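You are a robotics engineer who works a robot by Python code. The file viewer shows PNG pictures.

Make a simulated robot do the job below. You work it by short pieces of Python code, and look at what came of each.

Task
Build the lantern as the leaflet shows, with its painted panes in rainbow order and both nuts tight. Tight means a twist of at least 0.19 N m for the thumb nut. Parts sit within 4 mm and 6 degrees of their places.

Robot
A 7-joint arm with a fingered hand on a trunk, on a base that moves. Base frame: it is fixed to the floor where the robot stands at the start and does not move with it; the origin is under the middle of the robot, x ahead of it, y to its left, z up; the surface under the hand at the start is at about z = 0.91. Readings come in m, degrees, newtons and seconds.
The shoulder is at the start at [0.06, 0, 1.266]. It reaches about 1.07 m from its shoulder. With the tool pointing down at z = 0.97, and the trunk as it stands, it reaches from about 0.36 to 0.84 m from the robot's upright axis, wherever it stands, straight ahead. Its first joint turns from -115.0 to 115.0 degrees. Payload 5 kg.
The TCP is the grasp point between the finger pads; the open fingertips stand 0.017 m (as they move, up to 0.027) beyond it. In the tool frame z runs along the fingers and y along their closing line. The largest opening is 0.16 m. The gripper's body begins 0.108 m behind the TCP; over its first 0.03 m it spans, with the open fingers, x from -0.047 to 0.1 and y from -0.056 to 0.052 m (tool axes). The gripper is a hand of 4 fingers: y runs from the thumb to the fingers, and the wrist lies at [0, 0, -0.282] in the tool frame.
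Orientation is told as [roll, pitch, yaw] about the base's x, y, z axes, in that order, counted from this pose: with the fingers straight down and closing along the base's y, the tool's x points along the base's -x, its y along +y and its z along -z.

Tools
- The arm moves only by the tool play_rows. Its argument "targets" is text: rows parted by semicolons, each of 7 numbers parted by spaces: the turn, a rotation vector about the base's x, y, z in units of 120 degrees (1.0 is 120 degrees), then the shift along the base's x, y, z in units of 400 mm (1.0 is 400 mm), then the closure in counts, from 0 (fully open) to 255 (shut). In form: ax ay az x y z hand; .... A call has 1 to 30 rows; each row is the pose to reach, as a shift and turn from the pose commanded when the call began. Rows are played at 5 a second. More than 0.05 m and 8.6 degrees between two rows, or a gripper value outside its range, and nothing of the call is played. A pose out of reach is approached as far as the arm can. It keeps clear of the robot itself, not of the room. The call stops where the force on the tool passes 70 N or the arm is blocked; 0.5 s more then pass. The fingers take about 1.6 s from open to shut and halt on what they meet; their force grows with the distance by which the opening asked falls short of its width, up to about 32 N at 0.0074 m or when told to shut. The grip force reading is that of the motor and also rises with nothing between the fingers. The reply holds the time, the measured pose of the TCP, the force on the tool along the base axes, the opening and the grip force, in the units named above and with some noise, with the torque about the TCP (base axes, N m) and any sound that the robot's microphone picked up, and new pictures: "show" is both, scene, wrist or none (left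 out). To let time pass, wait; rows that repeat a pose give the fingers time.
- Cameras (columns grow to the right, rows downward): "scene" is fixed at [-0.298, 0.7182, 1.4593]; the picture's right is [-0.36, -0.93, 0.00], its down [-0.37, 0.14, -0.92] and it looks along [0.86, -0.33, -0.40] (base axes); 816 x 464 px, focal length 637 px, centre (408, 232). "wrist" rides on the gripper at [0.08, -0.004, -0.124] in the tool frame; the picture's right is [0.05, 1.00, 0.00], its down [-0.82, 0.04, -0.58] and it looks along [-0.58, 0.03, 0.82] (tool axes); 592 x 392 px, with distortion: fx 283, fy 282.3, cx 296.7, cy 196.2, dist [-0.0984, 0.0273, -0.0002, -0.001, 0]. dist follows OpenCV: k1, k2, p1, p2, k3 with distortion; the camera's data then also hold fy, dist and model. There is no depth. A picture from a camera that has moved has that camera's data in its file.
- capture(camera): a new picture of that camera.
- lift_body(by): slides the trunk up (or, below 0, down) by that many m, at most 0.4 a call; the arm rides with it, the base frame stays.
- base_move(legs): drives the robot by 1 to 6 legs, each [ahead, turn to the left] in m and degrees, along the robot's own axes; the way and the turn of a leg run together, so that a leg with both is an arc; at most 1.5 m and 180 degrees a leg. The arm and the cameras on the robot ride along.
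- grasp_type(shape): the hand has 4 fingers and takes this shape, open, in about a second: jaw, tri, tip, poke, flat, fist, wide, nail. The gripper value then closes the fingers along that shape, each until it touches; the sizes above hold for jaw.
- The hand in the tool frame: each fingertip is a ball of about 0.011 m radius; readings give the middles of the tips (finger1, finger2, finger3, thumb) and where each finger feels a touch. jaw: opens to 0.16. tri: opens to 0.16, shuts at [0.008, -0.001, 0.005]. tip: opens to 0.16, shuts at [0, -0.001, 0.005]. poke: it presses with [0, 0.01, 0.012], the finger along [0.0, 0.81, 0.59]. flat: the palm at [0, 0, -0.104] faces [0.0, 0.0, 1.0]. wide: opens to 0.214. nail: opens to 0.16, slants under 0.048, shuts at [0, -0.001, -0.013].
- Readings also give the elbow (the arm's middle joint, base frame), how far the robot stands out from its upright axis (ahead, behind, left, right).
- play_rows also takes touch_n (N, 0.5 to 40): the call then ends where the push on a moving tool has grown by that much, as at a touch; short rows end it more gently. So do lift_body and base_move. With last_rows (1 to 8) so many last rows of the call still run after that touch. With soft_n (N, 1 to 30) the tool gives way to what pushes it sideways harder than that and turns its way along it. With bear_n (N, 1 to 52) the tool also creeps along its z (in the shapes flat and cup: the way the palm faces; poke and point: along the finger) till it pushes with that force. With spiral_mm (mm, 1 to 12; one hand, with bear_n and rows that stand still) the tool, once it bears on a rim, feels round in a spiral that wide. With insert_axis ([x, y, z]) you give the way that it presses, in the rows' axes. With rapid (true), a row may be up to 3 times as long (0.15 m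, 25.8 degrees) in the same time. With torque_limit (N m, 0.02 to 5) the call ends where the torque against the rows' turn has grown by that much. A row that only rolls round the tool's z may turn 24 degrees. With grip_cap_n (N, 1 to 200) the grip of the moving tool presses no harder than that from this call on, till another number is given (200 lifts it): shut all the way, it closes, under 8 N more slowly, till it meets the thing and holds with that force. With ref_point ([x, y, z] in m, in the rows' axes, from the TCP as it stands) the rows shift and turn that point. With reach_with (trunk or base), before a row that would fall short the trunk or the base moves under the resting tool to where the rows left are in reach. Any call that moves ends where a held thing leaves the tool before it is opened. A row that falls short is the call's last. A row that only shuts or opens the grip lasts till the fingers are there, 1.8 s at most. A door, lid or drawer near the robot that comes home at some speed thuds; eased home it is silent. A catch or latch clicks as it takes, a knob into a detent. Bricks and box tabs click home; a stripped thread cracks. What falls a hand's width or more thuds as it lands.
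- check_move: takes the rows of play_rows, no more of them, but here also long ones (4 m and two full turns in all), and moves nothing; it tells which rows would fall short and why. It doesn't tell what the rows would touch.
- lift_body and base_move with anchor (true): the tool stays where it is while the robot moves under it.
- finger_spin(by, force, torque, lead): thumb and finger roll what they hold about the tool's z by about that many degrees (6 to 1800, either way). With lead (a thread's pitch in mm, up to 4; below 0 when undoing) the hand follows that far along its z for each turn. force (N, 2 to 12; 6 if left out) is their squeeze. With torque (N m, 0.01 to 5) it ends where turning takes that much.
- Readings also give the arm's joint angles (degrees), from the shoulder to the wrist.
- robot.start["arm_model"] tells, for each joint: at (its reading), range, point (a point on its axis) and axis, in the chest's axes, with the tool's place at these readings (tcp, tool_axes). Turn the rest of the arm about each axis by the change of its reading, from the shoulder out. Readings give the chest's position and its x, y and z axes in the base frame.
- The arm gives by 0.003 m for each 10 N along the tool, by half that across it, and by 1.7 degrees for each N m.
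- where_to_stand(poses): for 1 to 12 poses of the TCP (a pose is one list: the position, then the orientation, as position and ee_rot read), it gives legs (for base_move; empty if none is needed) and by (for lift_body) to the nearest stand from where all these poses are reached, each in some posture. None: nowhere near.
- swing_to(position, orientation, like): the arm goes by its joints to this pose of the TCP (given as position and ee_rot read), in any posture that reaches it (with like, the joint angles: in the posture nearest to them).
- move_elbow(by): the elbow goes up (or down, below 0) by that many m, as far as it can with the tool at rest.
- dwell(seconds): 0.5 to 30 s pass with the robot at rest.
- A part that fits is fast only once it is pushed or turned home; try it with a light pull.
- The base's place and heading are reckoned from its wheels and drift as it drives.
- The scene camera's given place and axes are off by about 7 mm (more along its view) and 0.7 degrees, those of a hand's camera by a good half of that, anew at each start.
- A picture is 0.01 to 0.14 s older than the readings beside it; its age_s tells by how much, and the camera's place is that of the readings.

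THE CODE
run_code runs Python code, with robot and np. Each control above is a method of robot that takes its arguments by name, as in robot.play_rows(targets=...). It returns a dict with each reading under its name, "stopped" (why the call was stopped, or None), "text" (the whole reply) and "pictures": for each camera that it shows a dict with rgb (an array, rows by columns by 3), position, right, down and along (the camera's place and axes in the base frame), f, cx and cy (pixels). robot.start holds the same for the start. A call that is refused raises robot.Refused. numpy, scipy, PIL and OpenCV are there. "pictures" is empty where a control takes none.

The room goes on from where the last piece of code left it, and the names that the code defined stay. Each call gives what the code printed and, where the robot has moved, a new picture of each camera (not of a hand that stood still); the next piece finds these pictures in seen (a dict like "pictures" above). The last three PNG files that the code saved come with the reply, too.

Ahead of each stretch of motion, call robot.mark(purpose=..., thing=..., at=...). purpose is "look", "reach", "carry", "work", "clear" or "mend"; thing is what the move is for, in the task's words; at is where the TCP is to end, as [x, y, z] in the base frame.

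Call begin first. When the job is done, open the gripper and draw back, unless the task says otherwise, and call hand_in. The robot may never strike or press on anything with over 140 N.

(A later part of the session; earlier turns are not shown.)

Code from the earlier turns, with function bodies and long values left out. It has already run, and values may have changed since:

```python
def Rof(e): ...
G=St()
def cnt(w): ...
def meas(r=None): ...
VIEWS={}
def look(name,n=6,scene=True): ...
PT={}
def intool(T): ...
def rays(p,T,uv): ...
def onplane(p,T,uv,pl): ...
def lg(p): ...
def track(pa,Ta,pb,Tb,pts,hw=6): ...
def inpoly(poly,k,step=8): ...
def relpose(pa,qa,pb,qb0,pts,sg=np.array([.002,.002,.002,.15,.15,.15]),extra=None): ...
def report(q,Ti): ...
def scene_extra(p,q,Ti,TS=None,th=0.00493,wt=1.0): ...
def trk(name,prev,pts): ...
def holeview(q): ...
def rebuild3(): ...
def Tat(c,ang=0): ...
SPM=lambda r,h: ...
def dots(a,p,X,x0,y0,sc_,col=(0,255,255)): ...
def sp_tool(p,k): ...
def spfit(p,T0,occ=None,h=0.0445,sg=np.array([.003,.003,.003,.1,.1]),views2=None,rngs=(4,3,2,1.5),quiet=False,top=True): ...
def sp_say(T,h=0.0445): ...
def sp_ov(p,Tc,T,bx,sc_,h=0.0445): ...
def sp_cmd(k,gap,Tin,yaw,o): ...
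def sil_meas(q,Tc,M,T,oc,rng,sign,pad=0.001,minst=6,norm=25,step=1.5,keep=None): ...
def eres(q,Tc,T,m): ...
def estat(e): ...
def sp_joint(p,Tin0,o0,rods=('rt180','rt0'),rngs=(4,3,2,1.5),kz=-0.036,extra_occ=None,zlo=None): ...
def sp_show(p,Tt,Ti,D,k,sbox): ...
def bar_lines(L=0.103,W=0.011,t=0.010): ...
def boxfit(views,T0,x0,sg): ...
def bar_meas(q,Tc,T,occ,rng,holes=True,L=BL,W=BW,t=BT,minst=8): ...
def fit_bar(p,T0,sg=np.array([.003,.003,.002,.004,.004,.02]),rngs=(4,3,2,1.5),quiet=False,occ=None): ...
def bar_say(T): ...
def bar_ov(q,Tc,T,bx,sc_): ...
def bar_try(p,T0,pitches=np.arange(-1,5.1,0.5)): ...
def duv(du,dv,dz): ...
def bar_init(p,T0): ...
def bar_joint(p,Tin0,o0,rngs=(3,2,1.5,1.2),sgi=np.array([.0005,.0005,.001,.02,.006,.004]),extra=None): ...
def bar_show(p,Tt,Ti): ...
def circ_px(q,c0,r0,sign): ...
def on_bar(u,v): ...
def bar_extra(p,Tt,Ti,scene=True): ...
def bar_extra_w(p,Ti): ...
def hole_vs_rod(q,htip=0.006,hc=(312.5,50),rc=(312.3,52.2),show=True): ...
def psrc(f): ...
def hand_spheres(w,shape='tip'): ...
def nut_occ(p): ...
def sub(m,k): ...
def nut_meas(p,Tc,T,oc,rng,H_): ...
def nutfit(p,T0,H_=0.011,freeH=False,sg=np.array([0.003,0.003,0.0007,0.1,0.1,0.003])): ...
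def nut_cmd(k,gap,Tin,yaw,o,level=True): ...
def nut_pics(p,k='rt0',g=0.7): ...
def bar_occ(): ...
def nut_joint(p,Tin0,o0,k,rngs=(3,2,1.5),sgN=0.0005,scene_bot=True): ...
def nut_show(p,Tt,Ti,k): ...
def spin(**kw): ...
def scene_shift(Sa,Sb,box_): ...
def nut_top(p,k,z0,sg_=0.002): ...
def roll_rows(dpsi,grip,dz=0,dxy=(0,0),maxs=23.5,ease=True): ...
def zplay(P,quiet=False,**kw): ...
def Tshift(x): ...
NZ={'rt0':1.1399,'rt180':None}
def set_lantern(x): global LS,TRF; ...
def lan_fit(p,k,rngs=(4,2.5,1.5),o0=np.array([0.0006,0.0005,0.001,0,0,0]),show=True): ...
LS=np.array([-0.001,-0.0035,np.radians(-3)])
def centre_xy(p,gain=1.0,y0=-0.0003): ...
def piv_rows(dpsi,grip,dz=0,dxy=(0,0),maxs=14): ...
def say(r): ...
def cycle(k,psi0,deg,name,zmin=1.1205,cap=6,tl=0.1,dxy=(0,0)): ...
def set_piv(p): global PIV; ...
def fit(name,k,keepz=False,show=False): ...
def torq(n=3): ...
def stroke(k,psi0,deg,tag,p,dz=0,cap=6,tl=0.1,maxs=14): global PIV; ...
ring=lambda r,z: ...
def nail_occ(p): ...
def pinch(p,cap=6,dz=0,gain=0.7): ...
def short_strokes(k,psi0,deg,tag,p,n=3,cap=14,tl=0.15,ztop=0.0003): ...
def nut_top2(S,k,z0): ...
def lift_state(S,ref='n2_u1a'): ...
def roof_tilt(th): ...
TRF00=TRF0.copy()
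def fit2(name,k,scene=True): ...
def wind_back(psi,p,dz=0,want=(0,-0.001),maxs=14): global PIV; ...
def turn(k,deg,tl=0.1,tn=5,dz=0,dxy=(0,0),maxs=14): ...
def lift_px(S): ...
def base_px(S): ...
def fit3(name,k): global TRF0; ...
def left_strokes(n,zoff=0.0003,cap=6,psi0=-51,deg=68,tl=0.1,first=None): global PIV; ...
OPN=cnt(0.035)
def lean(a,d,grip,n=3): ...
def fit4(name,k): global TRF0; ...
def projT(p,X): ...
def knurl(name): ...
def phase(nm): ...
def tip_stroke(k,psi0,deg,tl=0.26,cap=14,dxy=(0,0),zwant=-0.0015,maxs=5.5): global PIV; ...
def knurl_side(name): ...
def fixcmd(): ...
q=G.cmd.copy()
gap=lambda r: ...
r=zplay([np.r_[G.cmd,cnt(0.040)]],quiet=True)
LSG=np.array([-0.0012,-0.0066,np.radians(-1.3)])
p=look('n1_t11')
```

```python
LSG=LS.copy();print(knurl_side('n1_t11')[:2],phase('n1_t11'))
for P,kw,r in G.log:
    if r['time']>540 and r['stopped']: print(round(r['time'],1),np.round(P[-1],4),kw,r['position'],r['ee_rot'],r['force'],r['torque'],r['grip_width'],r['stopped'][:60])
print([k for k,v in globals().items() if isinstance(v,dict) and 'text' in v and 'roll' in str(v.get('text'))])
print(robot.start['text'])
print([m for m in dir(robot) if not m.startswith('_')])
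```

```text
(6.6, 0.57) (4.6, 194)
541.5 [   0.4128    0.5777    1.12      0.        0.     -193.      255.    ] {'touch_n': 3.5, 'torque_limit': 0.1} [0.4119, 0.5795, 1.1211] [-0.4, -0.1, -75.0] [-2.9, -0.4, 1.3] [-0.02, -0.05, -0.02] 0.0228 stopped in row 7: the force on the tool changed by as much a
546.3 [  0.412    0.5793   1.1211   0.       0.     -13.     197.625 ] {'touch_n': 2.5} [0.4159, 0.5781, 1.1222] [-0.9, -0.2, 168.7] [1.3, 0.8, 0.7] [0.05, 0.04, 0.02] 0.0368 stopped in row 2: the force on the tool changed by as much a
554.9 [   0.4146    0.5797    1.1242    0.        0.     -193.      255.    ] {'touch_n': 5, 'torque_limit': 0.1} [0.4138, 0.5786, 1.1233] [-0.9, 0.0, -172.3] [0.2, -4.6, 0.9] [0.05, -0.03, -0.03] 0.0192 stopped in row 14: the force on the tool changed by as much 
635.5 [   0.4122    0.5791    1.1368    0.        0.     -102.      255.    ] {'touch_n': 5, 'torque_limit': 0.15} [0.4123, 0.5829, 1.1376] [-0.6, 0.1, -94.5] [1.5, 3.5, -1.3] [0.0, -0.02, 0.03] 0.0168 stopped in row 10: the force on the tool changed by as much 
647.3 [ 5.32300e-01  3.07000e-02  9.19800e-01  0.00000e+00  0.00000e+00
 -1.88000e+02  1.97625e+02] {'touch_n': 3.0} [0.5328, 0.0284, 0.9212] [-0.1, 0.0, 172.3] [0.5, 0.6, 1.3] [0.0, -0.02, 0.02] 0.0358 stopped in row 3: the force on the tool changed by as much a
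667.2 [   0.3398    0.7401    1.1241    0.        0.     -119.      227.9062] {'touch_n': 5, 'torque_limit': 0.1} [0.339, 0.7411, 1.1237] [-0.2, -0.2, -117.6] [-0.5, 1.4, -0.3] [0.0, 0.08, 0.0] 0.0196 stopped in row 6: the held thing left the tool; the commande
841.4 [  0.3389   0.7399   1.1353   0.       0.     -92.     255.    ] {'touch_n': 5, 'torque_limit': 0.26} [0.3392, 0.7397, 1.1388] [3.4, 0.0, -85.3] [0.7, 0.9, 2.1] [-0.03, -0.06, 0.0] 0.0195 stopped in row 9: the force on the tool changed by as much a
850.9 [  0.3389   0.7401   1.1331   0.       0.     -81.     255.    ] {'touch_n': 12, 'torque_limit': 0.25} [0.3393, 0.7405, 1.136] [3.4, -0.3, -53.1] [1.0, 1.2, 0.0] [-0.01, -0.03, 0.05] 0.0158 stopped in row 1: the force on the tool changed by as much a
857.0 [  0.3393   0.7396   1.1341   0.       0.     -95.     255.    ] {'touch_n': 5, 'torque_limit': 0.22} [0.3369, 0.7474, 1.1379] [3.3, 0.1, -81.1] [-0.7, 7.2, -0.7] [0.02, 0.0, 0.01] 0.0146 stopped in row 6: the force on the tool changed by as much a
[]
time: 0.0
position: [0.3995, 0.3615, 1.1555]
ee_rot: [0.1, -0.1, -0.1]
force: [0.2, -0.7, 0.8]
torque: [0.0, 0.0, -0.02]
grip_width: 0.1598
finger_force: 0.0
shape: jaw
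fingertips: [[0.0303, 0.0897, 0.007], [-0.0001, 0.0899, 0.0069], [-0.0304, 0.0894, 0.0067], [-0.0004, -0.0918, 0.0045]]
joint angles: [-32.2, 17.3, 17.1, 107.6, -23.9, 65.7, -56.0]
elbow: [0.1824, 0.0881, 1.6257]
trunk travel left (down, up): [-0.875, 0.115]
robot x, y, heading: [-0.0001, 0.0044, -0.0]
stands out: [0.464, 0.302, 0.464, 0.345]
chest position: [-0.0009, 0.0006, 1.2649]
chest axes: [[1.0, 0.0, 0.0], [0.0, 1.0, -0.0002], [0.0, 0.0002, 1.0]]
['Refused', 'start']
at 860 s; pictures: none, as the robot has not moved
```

```python
for nm in VIEWS:
    if (nm.startswith('n1_s') or nm.startswith('n2_')) and 'true' in VIEWS[nm] and 'nut' in VIEWS[nm]:
        try:
            a,b,_=knurl_side(nm);ps=VIEWS[nm]['true'][5];print(nm,'psi %.1f'%ps,'side',a,b,'top',phase(nm),'rel %.1f'%((ps-a)%15),'nut',(VIEWS[nm]['nut']*1e3).round(1))
        except Exception as e: print(nm,e)
```

```text
n2_s1 psi -242.5 side 7.4 0.3 top (-4.0, 147) rel 5.1 nut [  0.    0.3 -17.6]
n2_r1 psi -14.1 side 7.4 2.91 top (-5.9, 115) rel 8.5 nut [  3.6  -5.3 -17.1]
n2_r2 psi -14.5 side 7.4 3.18 top (-6.3, 168) rel 8.1 nut [ -0.6  -1.4 -16.6]
n2_r3 psi -14.5 side -7.4 3.14 top (-6.1, 173) rel 7.9 nut [ -0.1  -0.4 -16.7]
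n2_r4 psi -136.8 side -2.7 3.14 top (2.0, 230) rel 0.9 nut [  0.5  -0.4 -17.1]
n2_r5 psi -13.1 side 6.8 2.82 top (-7.3, 121) rel 10.1 nut [  0.4  -0.1 -16. ]
n2_r6 psi -75.0 side -0.6 1.14 top (5.2, 59) rel 0.6 nut [ -0.4   0.8 -18.1]
n2_r7 psi -193.0 side -4.4 0.62 top (7.0, 137) rel 6.4 nut [ -0.1   0.9 -17.5]
n2_r8 psi -191.3 side -4.6 0.6 top (7.0, 115) rel 8.3 nut [ -1.8   0.2 -16.9]
n2_r9 psi -13.0 side 4.3 3.57 top (5.0, 161) rel 12.7 nut [  0.6   1.9 -15.7]
n2_r10 psi -172.3 side -3.7 1.1 top (-6.3, 139) rel 11.4 nut [ -0.5   0.3 -14.8]
n2_r11 psi -12.4 side 6.0 3.21 top (7.3, 160) rel 11.6 nut [  1.3  -0.5 -16.5]
n2_r12 psi -12.9 side 5.9 3.31 top (-7.4, 180) rel 11.2 nut [  1.2  -1.8 -16.4]
n2_r13 psi -193.2 side -2.0 0.47 top (-4.7, 139) rel 3.8 nut [  1.3  -1.2 -14.6]
n2_r14 psi -31.6 side 6.5 3.81 top (6.3, 123) rel 6.9 nut [ -0.7   0.7 -14.6]
n2_r15 psi -31.9 side 6.2 4.23 top (7.0, 131) rel 6.9 nut [ -0.6  -0.4 -15.6]
n2_r16 psi -202.1 side -4.9 0.38 top (3.0, 13) rel 12.8 nut [ -0.7  -0.6 -14.5]
n2_t1a psi -31.6 side 4.6 3.97 top (5.2, 136) rel 8.8 nut [ -0.2  -2.2 -15.1]
n2_t1b psi -31.8 side 4.2 4.34 top (5.1, 138) rel 9.0 nut [ -0.3  -1.4 -14.6]
n2_t1c psi -202.0 side 4.2 0.45 top (1.1, 65) rel 3.8 nut [ -0.6  -1.7 -14.2]
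n2_t2a psi -40.8 side -1.6 4.35 top (-1.9, 57) rel 5.8 nut [ -1.5  -0.3 -17.3]
n2_t2b psi -41.2 side -1.8 4.0 top (-0.9, 88) rel 5.6 nut [  1.3  -0.5 -17.9]
n2_t2c psi -73.6 side 7.2 0.64 top (-2.2, 77) rel 9.2 nut [  0.5  -0.6 -17.3]
n2_u1a psi -24.0 side 3.4 3.53 top (4.0, 118) rel 2.6 nut [ 0.1  0.5 -1.5]
n2_u1b psi -24.2 side 3.9 3.32 top (5.0, 133) rel 1.9 nut [ 0.1 -1.  -0.3]
n2_u1c psi -103.9 side -3.9 2.49 top (0.0, 172) rel 5.0 nut [ 0.3 -0.5  0. ]
n2_u2a psi -29.9 side 6.1 4.21 top (7.3, 99) rel 9.0 nut [-0.5 -1.7 -0.9]
n2_u2b psi -30.0 side 4.9 4.33 top (6.3, 121) rel 10.1 nut [-0.4 -1.  -1.2]
n2_u2c psi -105.7 side -5.2 2.42 top (-3.5, 130) rel 4.5 nut [-0.3 -0.7  0. ]
n2_u3a psi -28.8 side 3.5 3.93 top (4.0, 115) rel 12.7 nut [ 0.1 -1.5  0.3]
n2_u3b psi -29.0 side 3.3 4.05 top (4.2, 139) rel 12.7 nut [ 0.1 -1.6  0.1]
n2_u3c psi -94.8 side -1.2 1.83 top (1.5, 158) rel 11.4 nut [ 0.4 -1.8  0. ]
n2_v0a psi -26.0 side 5.9 3.79 top (6.4, 118) rel 13.1 nut [ 1.4 -1.   1. ]
n2_v0b psi -26.3 side 4.9 3.48 top (5.9, 105) rel 13.8 nut [ 0.7 -0.3 -0. ]
n2_v0c psi -94.5 side 7.1 2.07 top (-4.1, 255) rel 3.4 nut [-2.6  1.2  0. ]
n2_w0a psi -32.1 side 1.9 4.14 top (2.5, 152) rel 11.0 nut [0.7 0.6 0.4]
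n1_s0c psi -118.0 side -1.4 0.2 top (0.4, 155) rel 3.4 nut [ -0.7  -1.  -16.7]
n1_s1a psi -50.9 side 3.5 0.7 top (5.5, 41) rel 5.6 nut [ -1.4  -0.5 -15.9]
n1_s1b psi -50.9 side 3.4 0.71 top (3.1, 15) rel 5.7 nut [ -1.5  -0.9 -16.3]
n1_s2a psi -50.8 side 2.4 0.68 top (4.1, 19) rel 6.8 nut [ -1.4  -1.7 -14.6]
n1_s3a psi -50.7 side -4.6 0.74 top (-3.1, 3) rel 13.9 nut [ -0.5  -0.9 -13.8]
n1_s4a psi -50.8 side 6.0 0.72 top (6.3, 24) rel 3.2 nut [  0.4  -1.  -14.7]
n1_s5a psi -50.6 side 0.1 0.76 top (-2.5, 29) rel 9.3 nut [ -0.4  -1.7 -14.3]
n1_s6a psi -50.4 side 5.1 0.63 top (6.5, 21) rel 4.5 nut [  1.3  -0.6 -15.6]
n1_s7a psi -51.1 side -3.6 0.73 top (-5.5, 23) rel 12.5 nut [ -0.6  -1.3 -13.4]
n1_s8a psi -50.7 side -6.7 0.78 top (-6.9, 16) rel 1.0 nut [ -0.8  -0.  -14.4]
n1_s9a psi -50.5 side 0.3 0.67 top (1.9, 10) rel 9.2 nut [ -0.3  -1.6 -14.9]
n1_s10a psi -50.6 side -3.7 0.89 top (-3.4, 35) rel 13.1 nut [  0.2  -1.2 -13.5]
n1_s11a psi -50.5 side 6.3 0.74 top (-7.5, 17) rel 3.2 nut [  0.8  -1.2 -14.5]
n1_s12a psi -50.5 side -1.5 0.7 top (-2.3, 25) rel 11.0 nut [ -0.1  -2.5 -13.9]
n1_s13a psi -50.6 side 6.0 0.6 top (7.0, 28) rel 3.4 nut [  1.1  -0.1 -14.5]
n1_s14a psi -50.4 side -4.0 0.64 top (-5.6, 11) rel 13.6 nut [ -0.2  -0.7 -13.7]
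n1_s15a psi -50.5 side -5.7 0.7 top (-6.6, 11) rel 0.2 nut [  0.1  -0.8 -14.4]
n1_s16a psi -50.5 side 2.3 0.57 top (3.6, 31) rel 7.2 nut [  0.1  -0.4 -14.7]
n1_s17a psi -50.4 side -1.2 0.64 top (-1.6, 22) rel 10.8 nut [ -0.2  -0.9 -14.8]
n1_s18a psi -50.5 side -5.0 0.83 top (-4.9, 35) rel 14.5 nut [  0.2  -1.6 -14.4]
n1_s19a psi -50.5 side 5.0 0.71 top (-5.6, 37) rel 4.5 nut [  0.5  -2.2 -14.2]
n1_s20c psi -118.7 side -2.2 0.16 top (-4.0, 218) rel 3.5 nut [  0.5  -0.9 -15.1]
n1_s20a psi -50.4 side -0.0 0.82 top (1.1, 14) rel 9.6 nut [ -0.3  -0.5 -14.1]
n1_s21a psi -50.4 side -4.3 0.66 top (-4.2, 36) rel 13.9 nut [  0.1  -0.7 -13.7]
n1_s22c psi -118.8 side -6.1 0.2 top (-7.0, 288) rel 7.3 nut [ -0.3  -0.6 -14.9]
n1_s22a psi -50.6 side -4.0 0.86 top (-3.1, 20) rel 13.4 nut [ -0.3  -0.3 -13.9]
n1_s23a psi -50.7 side -1.6 0.83 top (-1.1, 32) rel 10.9 nut [ -0.6  -0.3 -14.3]
n1_s24c psi -118.7 side -4.3 0.17 top (-1.8, 259) rel 5.6 nut [  0.   -0.6 -14.3]
at 860 s; pictures: none, as the robot has not moved
```

```python
for P,kw,r in G.log:
    if 660<r['time']<812 and r.get('touch') and r['touch'][1] and r['touch'][3]:
        t=r['touch'];f=r['fingertips']
        print(round(r['time'],1),'psi',r['ee_rot'][2],'gap %.1f'%((f[1][1]-f[3][1])*1e3),'w',r['grip_width'],'gf',r['finger_force'],'dx %.1f'%((t[1][0]-t[3][0])*500),'cx %.1f'%((t[1][0]+t[3][0])*500),'R %.1f'%((t[1][1]-t[3][1])*500),'Mz',r['torque'][2],'F',r['force'],r.get('mean force'))
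```

```text
660.9 psi -118.0 gap 43.7 w 0.0197 gf 5.0 dx -1.0 cx -0.1 R 12.4 Mz 0.01 F [0.9, -2.6, 2.9] None
665.2 psi -50.9 gap 44.6 w 0.0226 gf 5.4 dx 1.2 cx -1.6 R 12.8 Mz 0.0 F [-0.1, -0.4, -1.0] [-0.3, 0.12, -0.09]
667.2 psi -117.6 gap 46.7 w 0.0196 gf 6.0 dx 0.8 cx -2.0 R 14.7 Mz 0.0 F [-0.5, 1.4, -0.3] None
672.0 psi -51.0 gap 46.3 w 0.0223 gf 3.5 dx 1.1 cx 0.5 R 12.7 Mz -0.02 F [-0.1, 0.9, 0.2] [0.12, 0.16, -0.16]
673.8 psi -118.8 gap 42.2 w 0.0193 gf 5.9 dx 0.2 cx 0.2 R 12.1 Mz 0.03 F [-0.4, -1.2, 0.5] None
678.7 psi -51.0 gap 44.3 w 0.0208 gf 6.0 dx 0.0 cx -0.2 R 13.1 Mz 0.03 F [2.1, 0.6, 0.7] [1.07, 0.6, 0.2]
680.5 psi -118.8 gap 44.2 w 0.0209 gf 5.5 dx 0.6 cx -0.3 R 13.3 Mz 0.01 F [-0.3, -1.1, 1.2] None
685.0 psi -50.9 gap 45.2 w 0.02 gf 5.8 dx 0.2 cx 0.3 R 11.3 Mz -0.04 F [1.6, 0.9, -0.4] [0.05, 0.1, -0.02]
686.6 psi -119.1 gap 42.7 w 0.0191 gf 5.7 dx -0.1 cx 0.2 R 11.6 Mz 0.02 F [1.2, -2.1, 0.6] None
691.1 psi -50.9 gap 44.3 w 0.0221 gf 6.1 dx 0.5 cx 0.7 R 13.0 Mz -0.01 F [-0.3, 0.3, -0.8] [-0.18, 0.23, 0.26]
692.9 psi -118.8 gap 44.5 w 0.0195 gf 5.8 dx 1.1 cx -0.5 R 12.4 Mz 0.01 F [0.1, -0.5, 0.3] None
697.8 psi -50.8 gap 44.6 w 0.0211 gf 3.1 dx -2.1 cx 1.2 R 12.8 Mz -0.02 F [0.8, 1.1, 0.0] [0.8, 0.47, -0.21]
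699.6 psi -119.1 gap 44.5 w 0.0201 gf 6.1 dx -1.4 cx 0.9 R 12.8 Mz 0.02 F [3.0, -1.8, -0.6] None
705.5 psi -51.1 gap 43.9 w 0.0194 gf 6.5 dx 1.8 cx -0.5 R 12.1 Mz -0.01 F [1.0, 0.9, -0.9] [0.78, 0.98, 0.33]
707.2 psi -119.0 gap 43.9 w 0.0192 gf 6.0 dx 0.8 cx 0.0 R 11.9 Mz 0.06 F [0.6, -1.1, -1.6] None
712.2 psi -50.9 gap 45.1 w 0.0205 gf 6.5 dx -0.1 cx 0.5 R 13.0 Mz 0.0 F [-0.5, -0.3, 0.5] [-0.89, 0.01, -0.49]
714.0 psi -118.9 gap 45.6 w 0.02 gf 6.3 dx -1.3 cx -0.4 R 13.2 Mz 0.01 F [-2.3, -1.5, 0.5] None
719.0 psi -50.8 gap 43.7 w 0.0184 gf 6.7 dx 1.5 cx 0.5 R 11.8 Mz -0.04 F [0.2, -1.3, -0.1] [-0.08, -0.25, -0.1]
720.7 psi -119.3 gap 41.9 w 0.0175 gf 6.0 dx 0.2 cx -0.1 R 11.7 Mz 0.01 F [-0.1, -2.1, 0.4] None
725.6 psi -51.0 gap 44.4 w 0.0211 gf 6.0 dx -0.3 cx 0.9 R 13.3 Mz 0.01 F [-0.4, -0.7, 0.7] [0.15, 0.13, 0.53]
727.2 psi -118.9 gap 43.9 w 0.0208 gf 6.1 dx 0.7 cx 0.5 R 13.2 Mz 0.04 F [-1.7, 0.9, 1.9] None
731.9 psi -50.8 gap 42.1 w 0.0201 gf 6.1 dx -0.1 cx 0.1 R 12.0 Mz -0.05 F [0.4, -0.2, -0.3] [0.34, 0.47, 0.07]
733.5 psi -119.2 gap 42.1 w 0.0191 gf 5.8 dx -0.6 cx 1.1 R 11.9 Mz 0.05 F [-0.2, -1.8, 0.4] None
737.9 psi -50.8 gap 45.8 w 0.0232 gf 6.4 dx 0.2 cx 0.3 R 13.4 Mz 0.03 F [0.4, 0.4, 0.5] [0.26, 0.22, 0.02]
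739.5 psi -119.2 gap 42.2 w 0.0192 gf 6.3 dx 0.8 cx -0.1 R 12.2 Mz 0.04 F [0.3, -0.5, 0.4] None
744.5 psi -50.8 gap 43.8 w 0.0207 gf 6.0 dx -1.8 cx 0.5 R 13.1 Mz 0.03 F [0.5, -1.1, 0.2] [0.82, 0.26, 0.41]
746.2 psi -119.2 gap 43.8 w 0.0205 gf 6.4 dx -1.6 cx 0.2 R 12.0 Mz 0.04 F [-0.1, -1.7, -0.9] None
751.1 psi -50.9 gap 44.6 w 0.0199 gf 5.5 dx 2.0 cx -0.3 R 12.6 Mz 0.0 F [0.1, 1.2, -1.5] [0.17, 0.07, -0.07]
752.7 psi -119.3 gap 43.4 w 0.0194 gf 6.1 dx -0.1 cx 0.4 R 12.0 Mz 0.02 F [0.4, -1.3, 0.6] None
757.2 psi -50.9 gap 45.3 w 0.0214 gf 5.7 dx -0.9 cx 0.2 R 13.3 Mz -0.01 F [-0.4, 0.2, 0.4] [-0.24, -0.06, 0.11]
759.0 psi -119.0 gap 45.3 w 0.0208 gf 6.0 dx -0.3 cx 0.2 R 12.7 Mz 0.05 F [-0.3, -2.5, 1.8] None
763.5 psi -50.8 gap 43.9 w 0.0199 gf 6.2 dx -0.2 cx 0.4 R 12.5 Mz -0.02 F [1.5, 0.8, -0.2] [0.04, 0.18, 0.18]
765.2 psi -119.1 gap 43.9 w 0.019 gf 6.5 dx -0.2 cx 0.3 R 11.8 Mz 0.05 F [0.5, -3.8, 0.3] None
769.6 psi -50.8 gap 45.3 w 0.0211 gf 6.5 dx 0.8 cx -0.4 R 13.3 Mz 0.03 F [0.8, 0.1, -0.3] [0.1, 0.16, 0.33]
771.2 psi -118.9 gap 43.3 w 0.0194 gf 6.3 dx -0.2 cx 0.2 R 11.8 Mz 0.0 F [1.8, -1.1, -0.5] None
775.6 psi -50.7 gap 45.8 w 0.0223 gf 5.6 dx -0.5 cx 0.7 R 13.2 Mz 0.01 F [-0.3, -0.2, 0.9] [0.17, 0.07, 0.22]
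777.4 psi -119.1 gap 45.1 w 0.0213 gf 6.2 dx 0.6 cx 0.1 R 13.1 Mz 0.07 F [0.7, -0.5, 1.2] None
782.1 psi -50.9 gap 43.1 w 0.0193 gf 6.0 dx 0.5 cx -0.0 R 11.2 Mz 0.0 F [1.0, 2.0, -1.0] [0.87, 1.3, 0.06]
783.7 psi -119.2 gap 43.1 w 0.0193 gf 6.4 dx -0.5 cx 0.8 R 12.4 Mz 0.05 F [0.5, 0.4, -0.1] None
789.1 psi -50.7 gap 44.4 w 0.0223 gf 5.8 dx 0.9 cx -0.7 R 12.8 Mz -0.01 F [1.1, 0.6, 0.2] [0.4, 0.33, -0.04]
790.7 psi -118.9 gap 43.2 w 0.0192 gf 5.8 dx -0.2 cx 0.1 R 11.8 Mz 0.03 F [1.9, -3.1, -0.2] None
795.5 psi -50.9 gap 43.9 w 0.0212 gf 5.5 dx 0.1 cx -0.6 R 13.0 Mz 0.01 F [0.0, 0.1, -0.5] [0.47, 0.43, -0.1]
797.1 psi -119.1 gap 43.0 w 0.019 gf 6.1 dx 0.1 cx 0.1 R 11.7 Mz 0.04 F [0.2, -0.9, 1.0] None
803.1 psi -51.0 gap 44.7 w 0.0212 gf 5.6 dx -0.7 cx 0.5 R 13.1 Mz -0.01 F [0.4, -0.2, -0.2] [0.48, 0.72, 0.16]
804.7 psi -118.8 gap 42.9 w 0.0196 gf 5.9 dx 0.5 cx -0.1 R 12.2 Mz 0.06 F [0.1, -1.1, 0.3] None
809.2 psi -51.2 gap 45.0 w 0.0218 gf 6.0 dx 0.1 cx -1.1 R 13.2 Mz 0.0 F [0.7, 0.6, -0.2] [0.21, 0.48, 0.12]
810.8 psi -119.0 gap 43.5 w 0.0189 gf 6.3 dx -0.8 cx -0.2 R 12.3 Mz 0.06 F [0.3, 0.2, -0.8] None
at 860 s; pictures: none, as the robot has not moved
```

```python
p=VIEWS['n1_t11'];m=meas();G.cmd=np.r_[m[:3],0,0,m[5]]
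psi=-78
nutw=p['true'][:3]+Rof(p['true'][3:6])@p['nut'];print(nutw)
want=nutw[:2]-(Rof([0,0,psi])@np.array([0,-0.0008,0]))[:2]
d=np.r_[want-p['true'][:2],(1.1372-0.0016)-p['true'][2]];print(d)
f=np.array([0.15,0.45,0.75,0.93,1.0])
P=np.array([np.r_[G.cmd[:3]+d*a,0,0,G.cmd[5]+(psi-G.cmd[5])*a,cnt(0.040)] for a in f])
r=zplay(P,quiet=True,touch_n=4);say(r)
p=fit4('n1_t12a','rt180');print(knurl_side('n1_t12a')[:2],G.cmd)
```

```text
[0.33576623 0.73735855 1.13739359]
[ 0.00058908 -0.01190086 -0.0042095 ]
  t 861.9 pos [0.3394, 0.7312, 1.1335] rot [3.7, 0.0, -77.7] F [0.0, 0.1, 0.0] Mz [0.0, -0.01, -0.01] w 0.0404 gf 0.0 q [-54.4, 40.0, -30.8, 79.5, -2.7, 75.1, 25.3]  
lantern shift mm/deg [-1.85 -6.19] -1.08 nut top z 1.1369 nut in tool [ 4.45 -2.39 -2.63] true-tcp [-0.24  2.22  0.93 -0.03 -0.05  0.1 ]
   true [ 3.39200e-01  7.33400e-01  1.13440e+00  3.66720e+00 -4.92000e-02
 -7.75989e+01]
(-7.3, 1.06) [  0.33628908   0.73829914   1.1352905    0.           0.
 -78.        ]
at 862 s; pictures: scene, wrist
```

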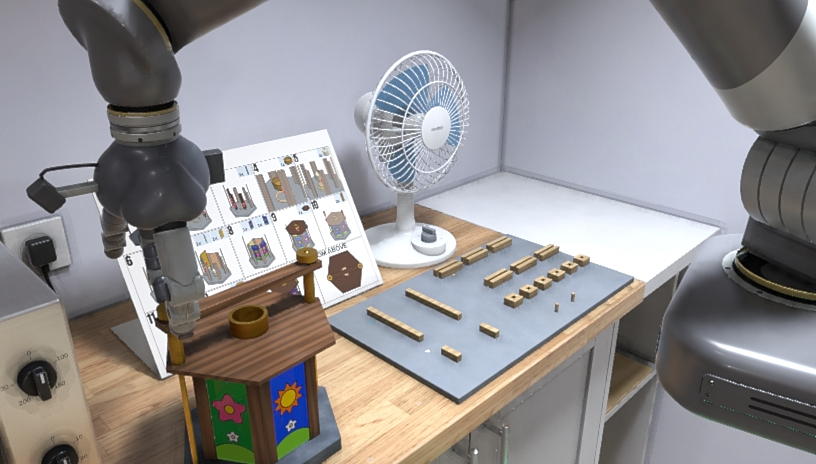

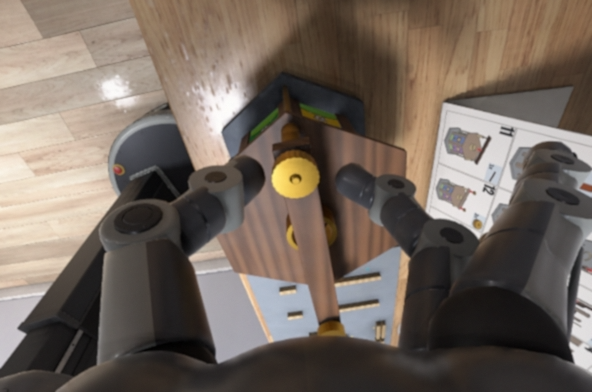

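```python
def recentre(p,k,grip,gain=1.0,zwant=-0.0016,n=4,dpsi=0):
    e=p['nut'][:2]-[0,-0.0008];d=np.r_[(Rof([0,0,G.cmd[5]])@np.r_[e,0])[:2],(NZ[k]+zwant)-p['true'][2]]*gain
    f=[0.3,0.75,1,1][:n] if n>=3 else [1]*n
    r=zplay([np.r_[G.cmd[:3]+d*a,0,0,G.cmd[5]+dpsi*a,grip] for a in f],quiet=True);say(r);return r
NZ['rt180']=1.1372
r=recentre(p,'rt180',OPN)
p=fit4('n1_t12b','rt180');print(knurl_side('n1_t12b')[:2],G.cmd)
```

```text
t 863.1 pos [0.3378, 0.7358, 1.1337] rot [3.7, 0.0, -77.7] F [0.9, -0.2, 0.2] Mz [0.01, 0.0, 0.0] w 0.0338 gf 0.0 q [-54.3, 40.5, -30.7, 78.6, -2.8, 75.6, 25.4]  
lantern shift mm/deg [-1.83 -6.14] -1.04 nut top z 1.1370 nut in tool [ 0.69 -2.03 -2.75] true-tcp [0.16 1.25 0.64 0.01 0.05 0.08]
   true [ 3.38000e-01  7.37000e-01  1.13430e+00  3.71190e+00  4.54000e-02
 -7.76243e+01]
(7.4, 1.04) [  0.33380625   0.74231791   1.13645619   0.           0.
 -78.        ]
at 863 s; pictures: scene, wrist
```

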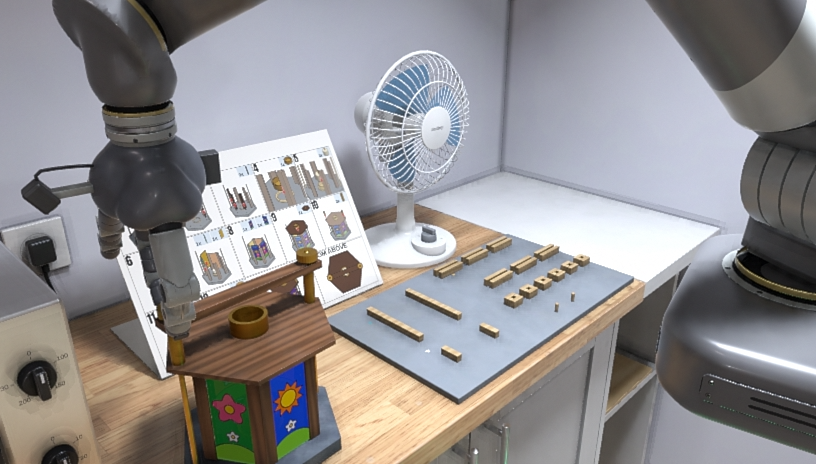

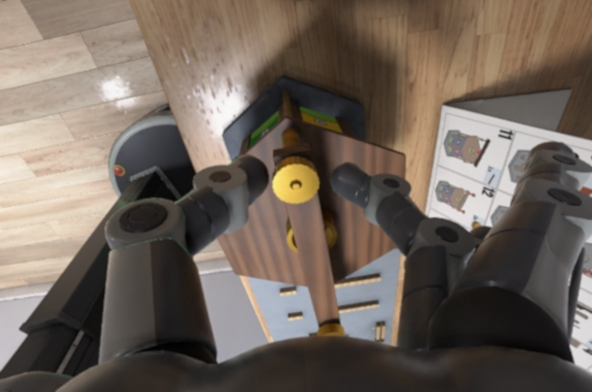

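```python
robot.mark(purpose='work',thing='left thumb nut: tighten it',at=[0.336,0.737,1.135])
def feel(r):
    t=r.get('touch');f=r['fingertips']
    if not t or not t[1] or not t[3]: print('   no touch',t);return None
    o=dict(gap=(f[1][1]-f[3][1])*1e3,dx=(t[1][0]-t[3][0])*500,cx=(t[1][0]+t[3][0])*500,R=(t[1][1]-t[3][1])*500,z1=t[1][2]*1e3,z3=t[3][2]*1e3)
    print('   t %.1f'%r['time'],' '.join('%s %.1f'%kv for kv in o.items()),'gf',r['finger_force'],'M',r['torque'],'F',r['force'],r.get('mean force'),'pos',r['position'],'psi',r['ee_rot'][2]);return o
r=zplay([np.r_[G.cmd,255]],quiet=True,grip_cap_n=6);feel(r)
r=robot.dwell(seconds=0.5);G.last=r;feel(r)
p=fit4('n1_t12c','rt180');print(knurl_side('n1_t12c')[:2])
```

```text
t 865.3 gap 44.6 dx 1.6 cx -0.4 R 13.4 z1 6.5 z3 5.5 gf 6.4 M [0.02, 0.01, -0.05] F [-0.6, -0.8, 0.1] [-0.72, -0.6, 0.19] pos [0.3369, 0.7379, 1.1348] psi -77.7
   t 865.8 gap 44.6 dx 1.6 cx -0.7 R 12.9 z1 5.6 z3 5.2 gf 6.2 M [0.02, -0.04, -0.03] F [-0.7, -0.4, -0.2] [-1.23, -1.2, 0.14] pos [0.3369, 0.7379, 1.1348] psi -77.7
lantern shift mm/deg [-1.81 -5.99] -1.12 nut top z 1.1376 nut in tool [ 0.24 -1.49 -2.62] true-tcp [ 0.55 -0.33  0.26 -0.05  0.12  0.04]
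   true [  0.3375   0.7376   1.1351   3.6472   0.1173 -77.6619]
(7.1, 0.86)
at 866 s; pictures: scene, wrist
```

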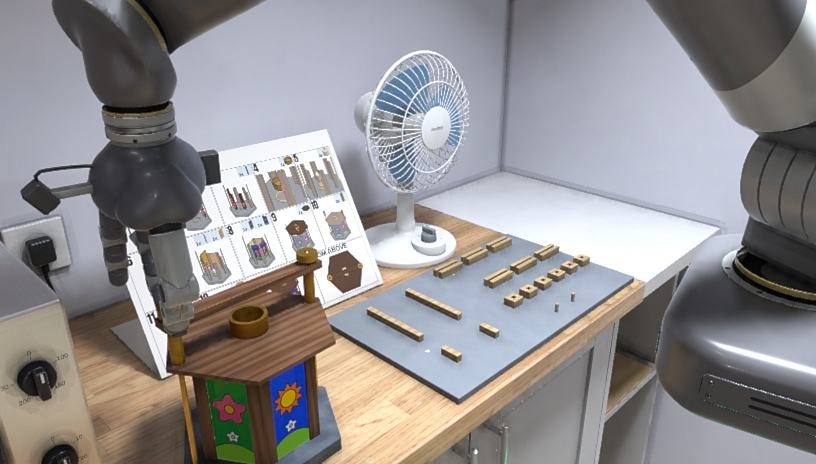

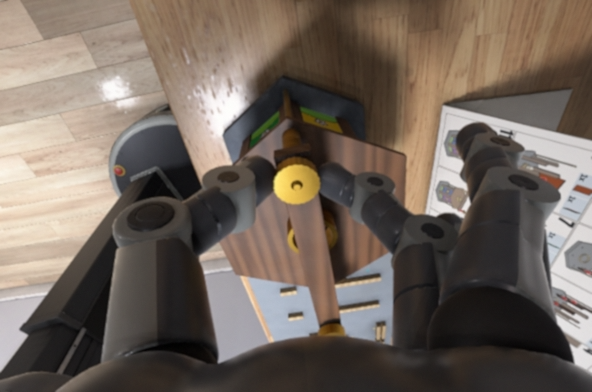

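```python
PIV=np.array([0,-0.0008,0])
r=zplay([np.r_[G.cmd,OPN]],quiet=True)
r=zplay(piv_rows(-62-G.cmd[5],OPN,0.0004,(0,0),maxs=7),quiet=True);say(r)
p=fit4('n1_t13a','rt180');print(knurl_side('n1_t13a')[:2],G.cmd)
if abs(p['nut'][0]+0.0002)<0.0007 and abs(p['nut'][1]+0.0008)<0.0013 and -0.003<p['nut'][2]<-0.0008:
    r=zplay([np.r_[G.cmd,255]],quiet=True,grip_cap_n=6);feel(r)
    r=zplay([np.r_[G.cmd,255]]*2,quiet=True,grip_cap_n=13);feel(r)
    p=fit4('n1_t13b','rt180');print(knurl_side('n1_t13b')[:2])
```

```text
t 869.4 pos [0.3364, 0.7372, 1.1362] rot [3.3, 0.2, -61.6] F [-0.1, 0.2, -0.7] Mz [-0.04, -0.02, 0.02] w 0.0355 gf 0.1 q [-51.4, 38.9, -26.2, 79.4, -4.7, 74.1, 11.1]  
lantern shift mm/deg [-1.91 -5.96] -1.04 nut top z 1.1371 nut in tool [ 0.8  -1.5  -0.51] true-tcp [ 0.91  0.25  0.51  0.06 -0.13  0.09]
   true [  0.3373   0.7374   1.1367   3.3587   0.0724 -61.5119]
(7.2, 0.83) [  0.33373009   0.74252716   1.13685619   0.           0.
 -62.        ]
at 869 s; pictures: scene, wrist
```

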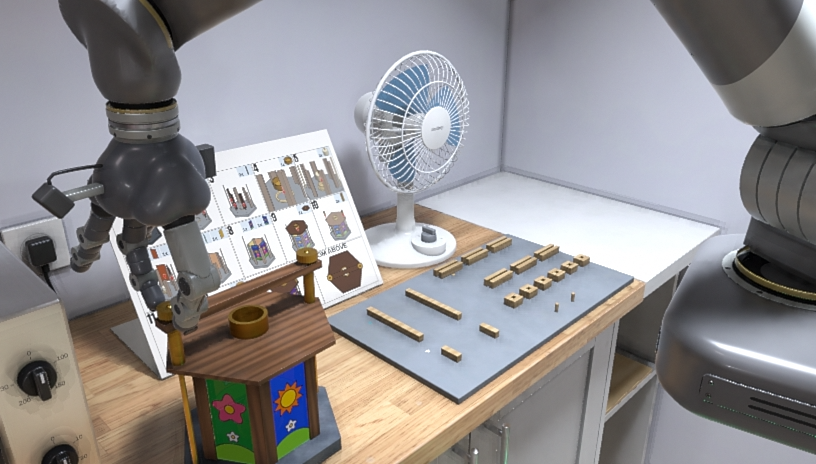

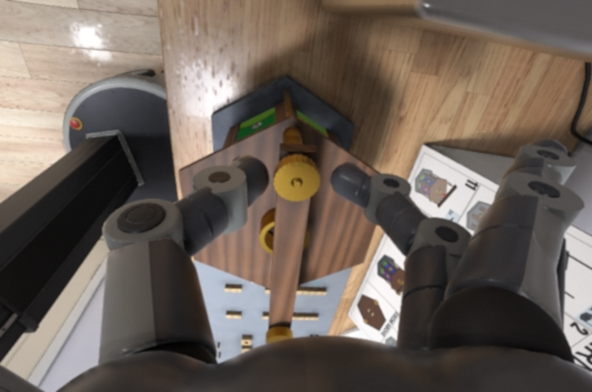

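```python
q=G.cmd.copy();q[:2]+=(Rof([0,0,q[5]])@np.r_[0.0007,-0.0006,0])[:2];q[2]-=0.001
r=zplay([np.r_[q,OPN],np.r_[q,OPN],np.r_[q,255]],quiet=True,grip_cap_n=6);o=feel(r)
p=fit4('n1_t13b','rt180');print(knurl_side('n1_t13b')[:2])
if o and abs(p['nut'][0])<0.0008:
    r=zplay([np.r_[G.cmd,255]]*3,quiet=True,grip_cap_n=13);feel(r)
    p=fit4('n1_t13c','rt180');print(knurl_side('n1_t13c')[:2])
```

```text
t 871.4 gap 43.2 dx -1.4 cx -0.5 R 12.1 z1 5.5 z3 5.1 gf 5.9 M [0.01, 0.02, 0.03] F [-0.4, -0.9, -0.7] [-0.21, -0.18, -0.01] pos [0.3349, 0.7373, 1.1343] psi -61.6
lantern shift mm/deg [-1.85 -6.  ] -1.09 nut top z 1.1374 nut in tool [-0.71 -0.34 -2.15] true-tcp [ 0.88  0.97  0.95  0.01 -0.02  0.06]
   true [  0.3358   0.7383   1.1352   3.313    0.0833 -61.5378]
(7.4, 0.66)
   t 872.5 gap 34.4 dx -0.2 cx -0.5 R 11.9 z1 5.3 z3 3.2 gf 13.2 M [0.03, -0.06, 0.03] F [1.0, 1.0, 1.7] [-0.03, 0.28, 2.02] pos [0.3351, 0.7373, 1.137] psi -61.6
lantern shift mm/deg [-1.86 -6.  ] -1.27 nut top z 1.1379 nut in tool [-0.98 -0.35 -0.21] true-tcp [ 0.69  1.28  0.71 -0.    0.06  0.05]
   true [  0.3358   0.7386   1.1377   3.2953   0.162  -61.5465]
(-2.7, 0.87)
at 872 s; pictures: scene, wrist
```

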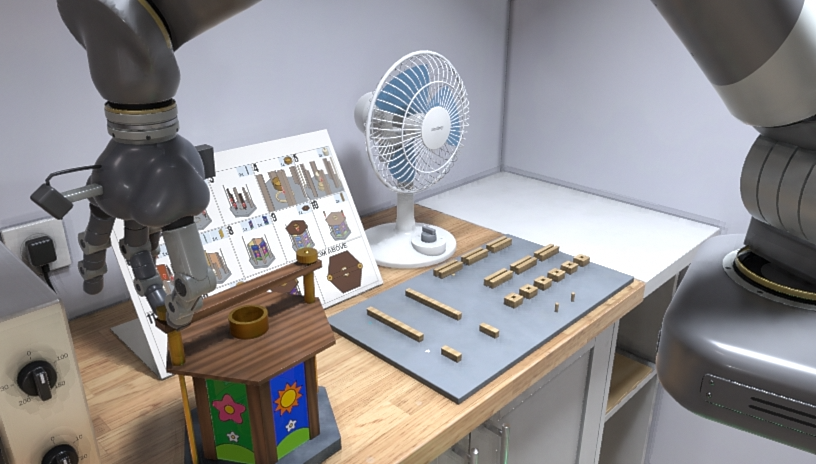

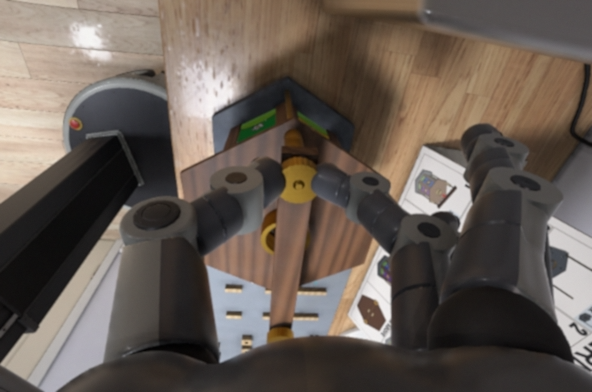

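```python
r=zplay([np.r_[G.cmd,OPN]],quiet=True);say(r)
p=fit4('n1_t14','rt180');ph=knurl_side('n1_t14');print(ph[:2],phase('n1_t14'))
flat=-61.5+((ph[0]-56.5+61.5+7.5)%15-7.5);print('flat at',flat)
r=zplay(piv_rows(flat-16.3-G.cmd[5],OPN,0,(Rof([0,0,-70])@np.r_[-0.0003,0,0])[:2],maxs=7),quiet=True);say(r)
p=fit4('n1_t14a','rt180');print(knurl_side('n1_t14a')[:2],G.cmd);lift_state(p['S'],'n1_t11')
```

```text
t 873.6 pos [0.3342, 0.7375, 1.135] rot [3.3, 0.0, -61.5] F [-0.4, -0.3, -0.1] Mz [0.02, 0.01, -0.03] w 0.0355 gf 0.1 q [-51.6, 39.0, -26.2, 79.4, -4.7, 73.9, 11.3]  
lantern shift mm/deg [-2.04 -5.97] -1.02 nut top z 1.1372 nut in tool [-0.74 -0.59 -1.93] true-tcp [ 1.49  0.89  0.32 -0.    0.    0.07]
   true [ 3.3570e-01  7.3840e-01  1.1353e+00  3.2992e+00  1.8000e-03 -6.1432e+01]
(-3.1, 0.83) (-5.3, 61)
flat at -59.6
  t 874.6 pos [0.3347, 0.7367, 1.1341] rot [3.3, 0.1, -75.5] F [-0.9, 0.1, -0.7] Mz [0.03, -0.01, -0.02] w 0.0355 gf 0.1 q [-53.7, 40.0, -29.4, 78.9, -3.3, 75.3, 23.8]  
lantern shift mm/deg [-2.01 -6.1 ] -1.18 nut top z 1.1370 nut in tool [-0.02  0.37 -2.65] true-tcp [0.76 0.65 0.22 0.05 0.01 0.11]
   true [  0.3355   0.7373   1.1343   3.348    0.1092 -75.3939]
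(-3.4, 0.8) [  0.33304384   0.74240095   1.13585619   0.           0.
 -75.9       ]
[('roofL', [-0.03, 0.07]), ('chim', [-0.04, 0.07]), ('roofR', [-0.02, 0.04]), ('flower', [-0.11, 0.11]), ('sun', [-0.07, 0.07]), ('baseR', [-0.03, 0.09])]
at 875 s; pictures: scene, wrist
```

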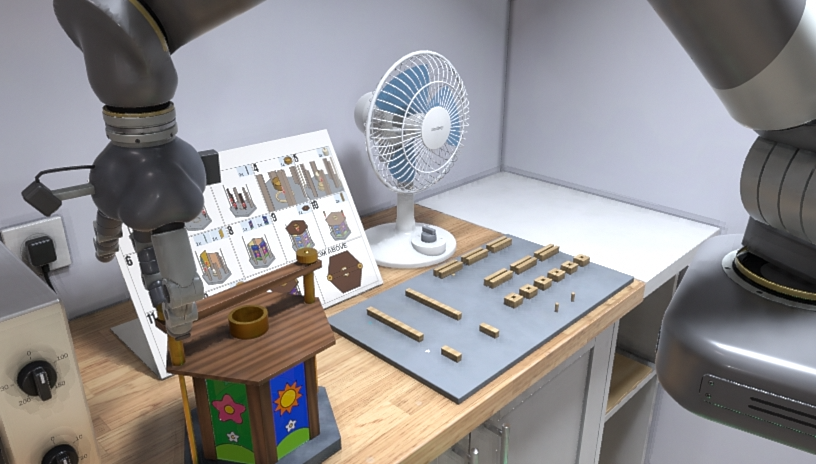

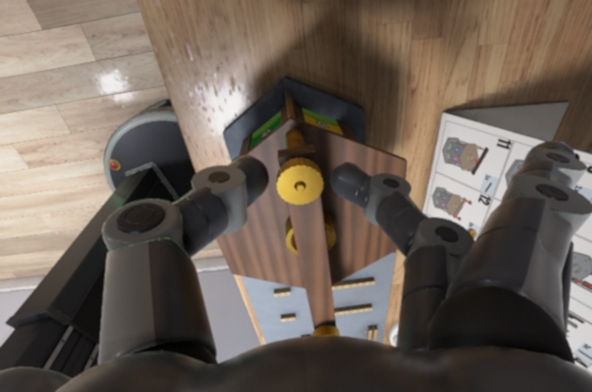

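```python
def step(deg,k='rt180',tl=None):
    y0=meas()[5];P=piv_rows(-deg,255,0,(0,0),maxs=4)
    r=zplay(P,quiet=True,**({'torque_limit':tl} if tl else {}));o=feel(r)
    if r['stopped']: print(r['stopped']);fixcmd()
    return r,o
r=zplay([np.r_[G.cmd,255]],quiet=True,grip_cap_n=14);o=feel(r)
if o and o['gap']>40.5 and abs(o['cx'])<1.3:
    PIV=np.array([0,0,0])
    r,o=step(2)
    if o and o['gap']>40.5:
        r=robot.dwell(seconds=0.5);G.last=r;feel(r)
p=fit4('n1_t14b','rt180');print(knurl_side('n1_t14b')[:2])
```

```text
no touch None
lantern shift mm/deg [-2.1 -6. ] -1.27 nut top z 1.1374 nut in tool [ 0.01  0.1  -0.72] true-tcp [2.26 1.82 0.97 0.02 0.02 0.09]
   true [  0.3357   0.7375   1.1367   3.3186   0.1162 -75.2071]
(-1.3, 0.85)
at 876 s; pictures: scene, wrist
```

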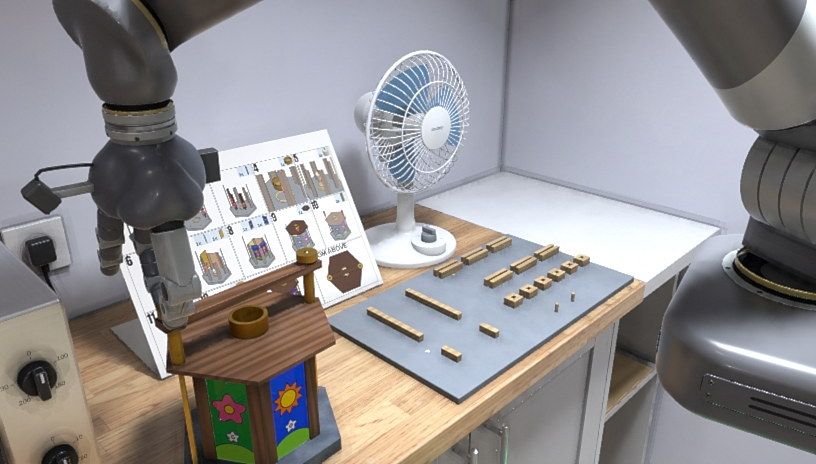

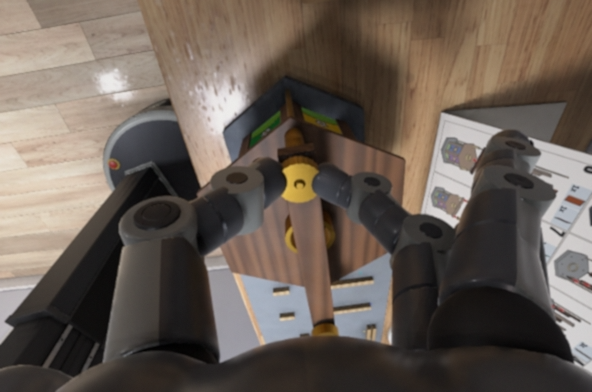

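```python
print(G.last['text'])
r=zplay([np.r_[G.cmd,OPN]],quiet=True);say(r);print(r.get('mean force'))
r=robot.dwell(seconds=1.0);G.last=r;say(r);print(r.get('mean force'))
p=fit4('n1_t15','rt180');print(knurl_side('n1_t15')[:2],phase('n1_t15'));lift_state(p['S'],'n1_t11');nut_pics(p,'rt180')
```

```text
time: 876.1
position: [0.3334, 0.7357, 1.1357]
ee_rot: [3.3, 0.1, -75.3]
force: [-2.0, -4.1, 26.0]
mean force: [0.41, 0.38, 1.9]
torque: [-0.03, 0.64, 0.18]
grip_width: 0.019
finger_force: 14.3
shape: tip
fingertips: [[0.0299, 0.1081, -0.0016], [0.0003, 0.0159, 0.005], [-0.0299, 0.1113, -0.0042], [0.0005, -0.0199, 0.0032]]
joint angles: [-53.7, 39.9, -29.4, 78.7, -3.5, 75.6, 23.5]
elbow: [0.1317, 0.4046, 1.5369]
joints allow a turn about the tool's z of: [220.0, -220.0]
trunk travel left (down, up): [-0.875, 0.115]
robot x, y, heading: [0.063, 0.0944, 36.5]
stands out: [0.727, 0.302, 0.465, 0.345]
chest position: [0.0676, 0.0937, 1.2661]
chest axes: [[0.8048, 0.5936, -0.0001], [-0.5936, 0.8048, -0.0002], [0.0, 0.0002, 1.0]]
  t 878.0 pos [0.3333, 0.7359, 1.1355] rot [3.3, 0.1, -75.4] F [-0.8, 0.3, 0.3] Mz [0.01, 0.03, 0.02] w 0.0339 gf 0.1 q [-53.7, 40.0, -29.4, 78.7, -3.5, 75.6, 23.6]  
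[0.18, 0.06, 0.62]
  t 879.0 pos [0.3333, 0.7359, 1.1355] rot [3.3, 0.1, -75.4] F [-0.4, -0.1, -0.9] Mz [-0.01, -0.02, 0.01] w 0.0342 gf 0.1 q [-53.7, 40.0, -29.4, 78.7, -3.5, 75.6, 23.6]  
[0.09, -0.03, -0.25]
lantern shift mm/deg [-2.04 -6.11] -1.18 nut top z 1.1373 nut in tool [-0.16  0.02 -0.94] true-tcp [2.34 1.64 0.85 0.02 0.04 0.11]
   true [  0.3356   0.7375   1.1364   3.318    0.1384 -75.2912]
(-3.6, 0.87) (-5.9, 185)
[('roofL', [-0.03, 0.06]), ('chim', [-0.02, 0.08]), ('roofR', [-0.01, 0.04]), ('flower', [-0.09, 0.12]), ('sun', [-0.04, 0.09]), ('baseR', [-0.05, 0.1])]
at 879 s; pictures: scene, wrist, a.png, b.png
```

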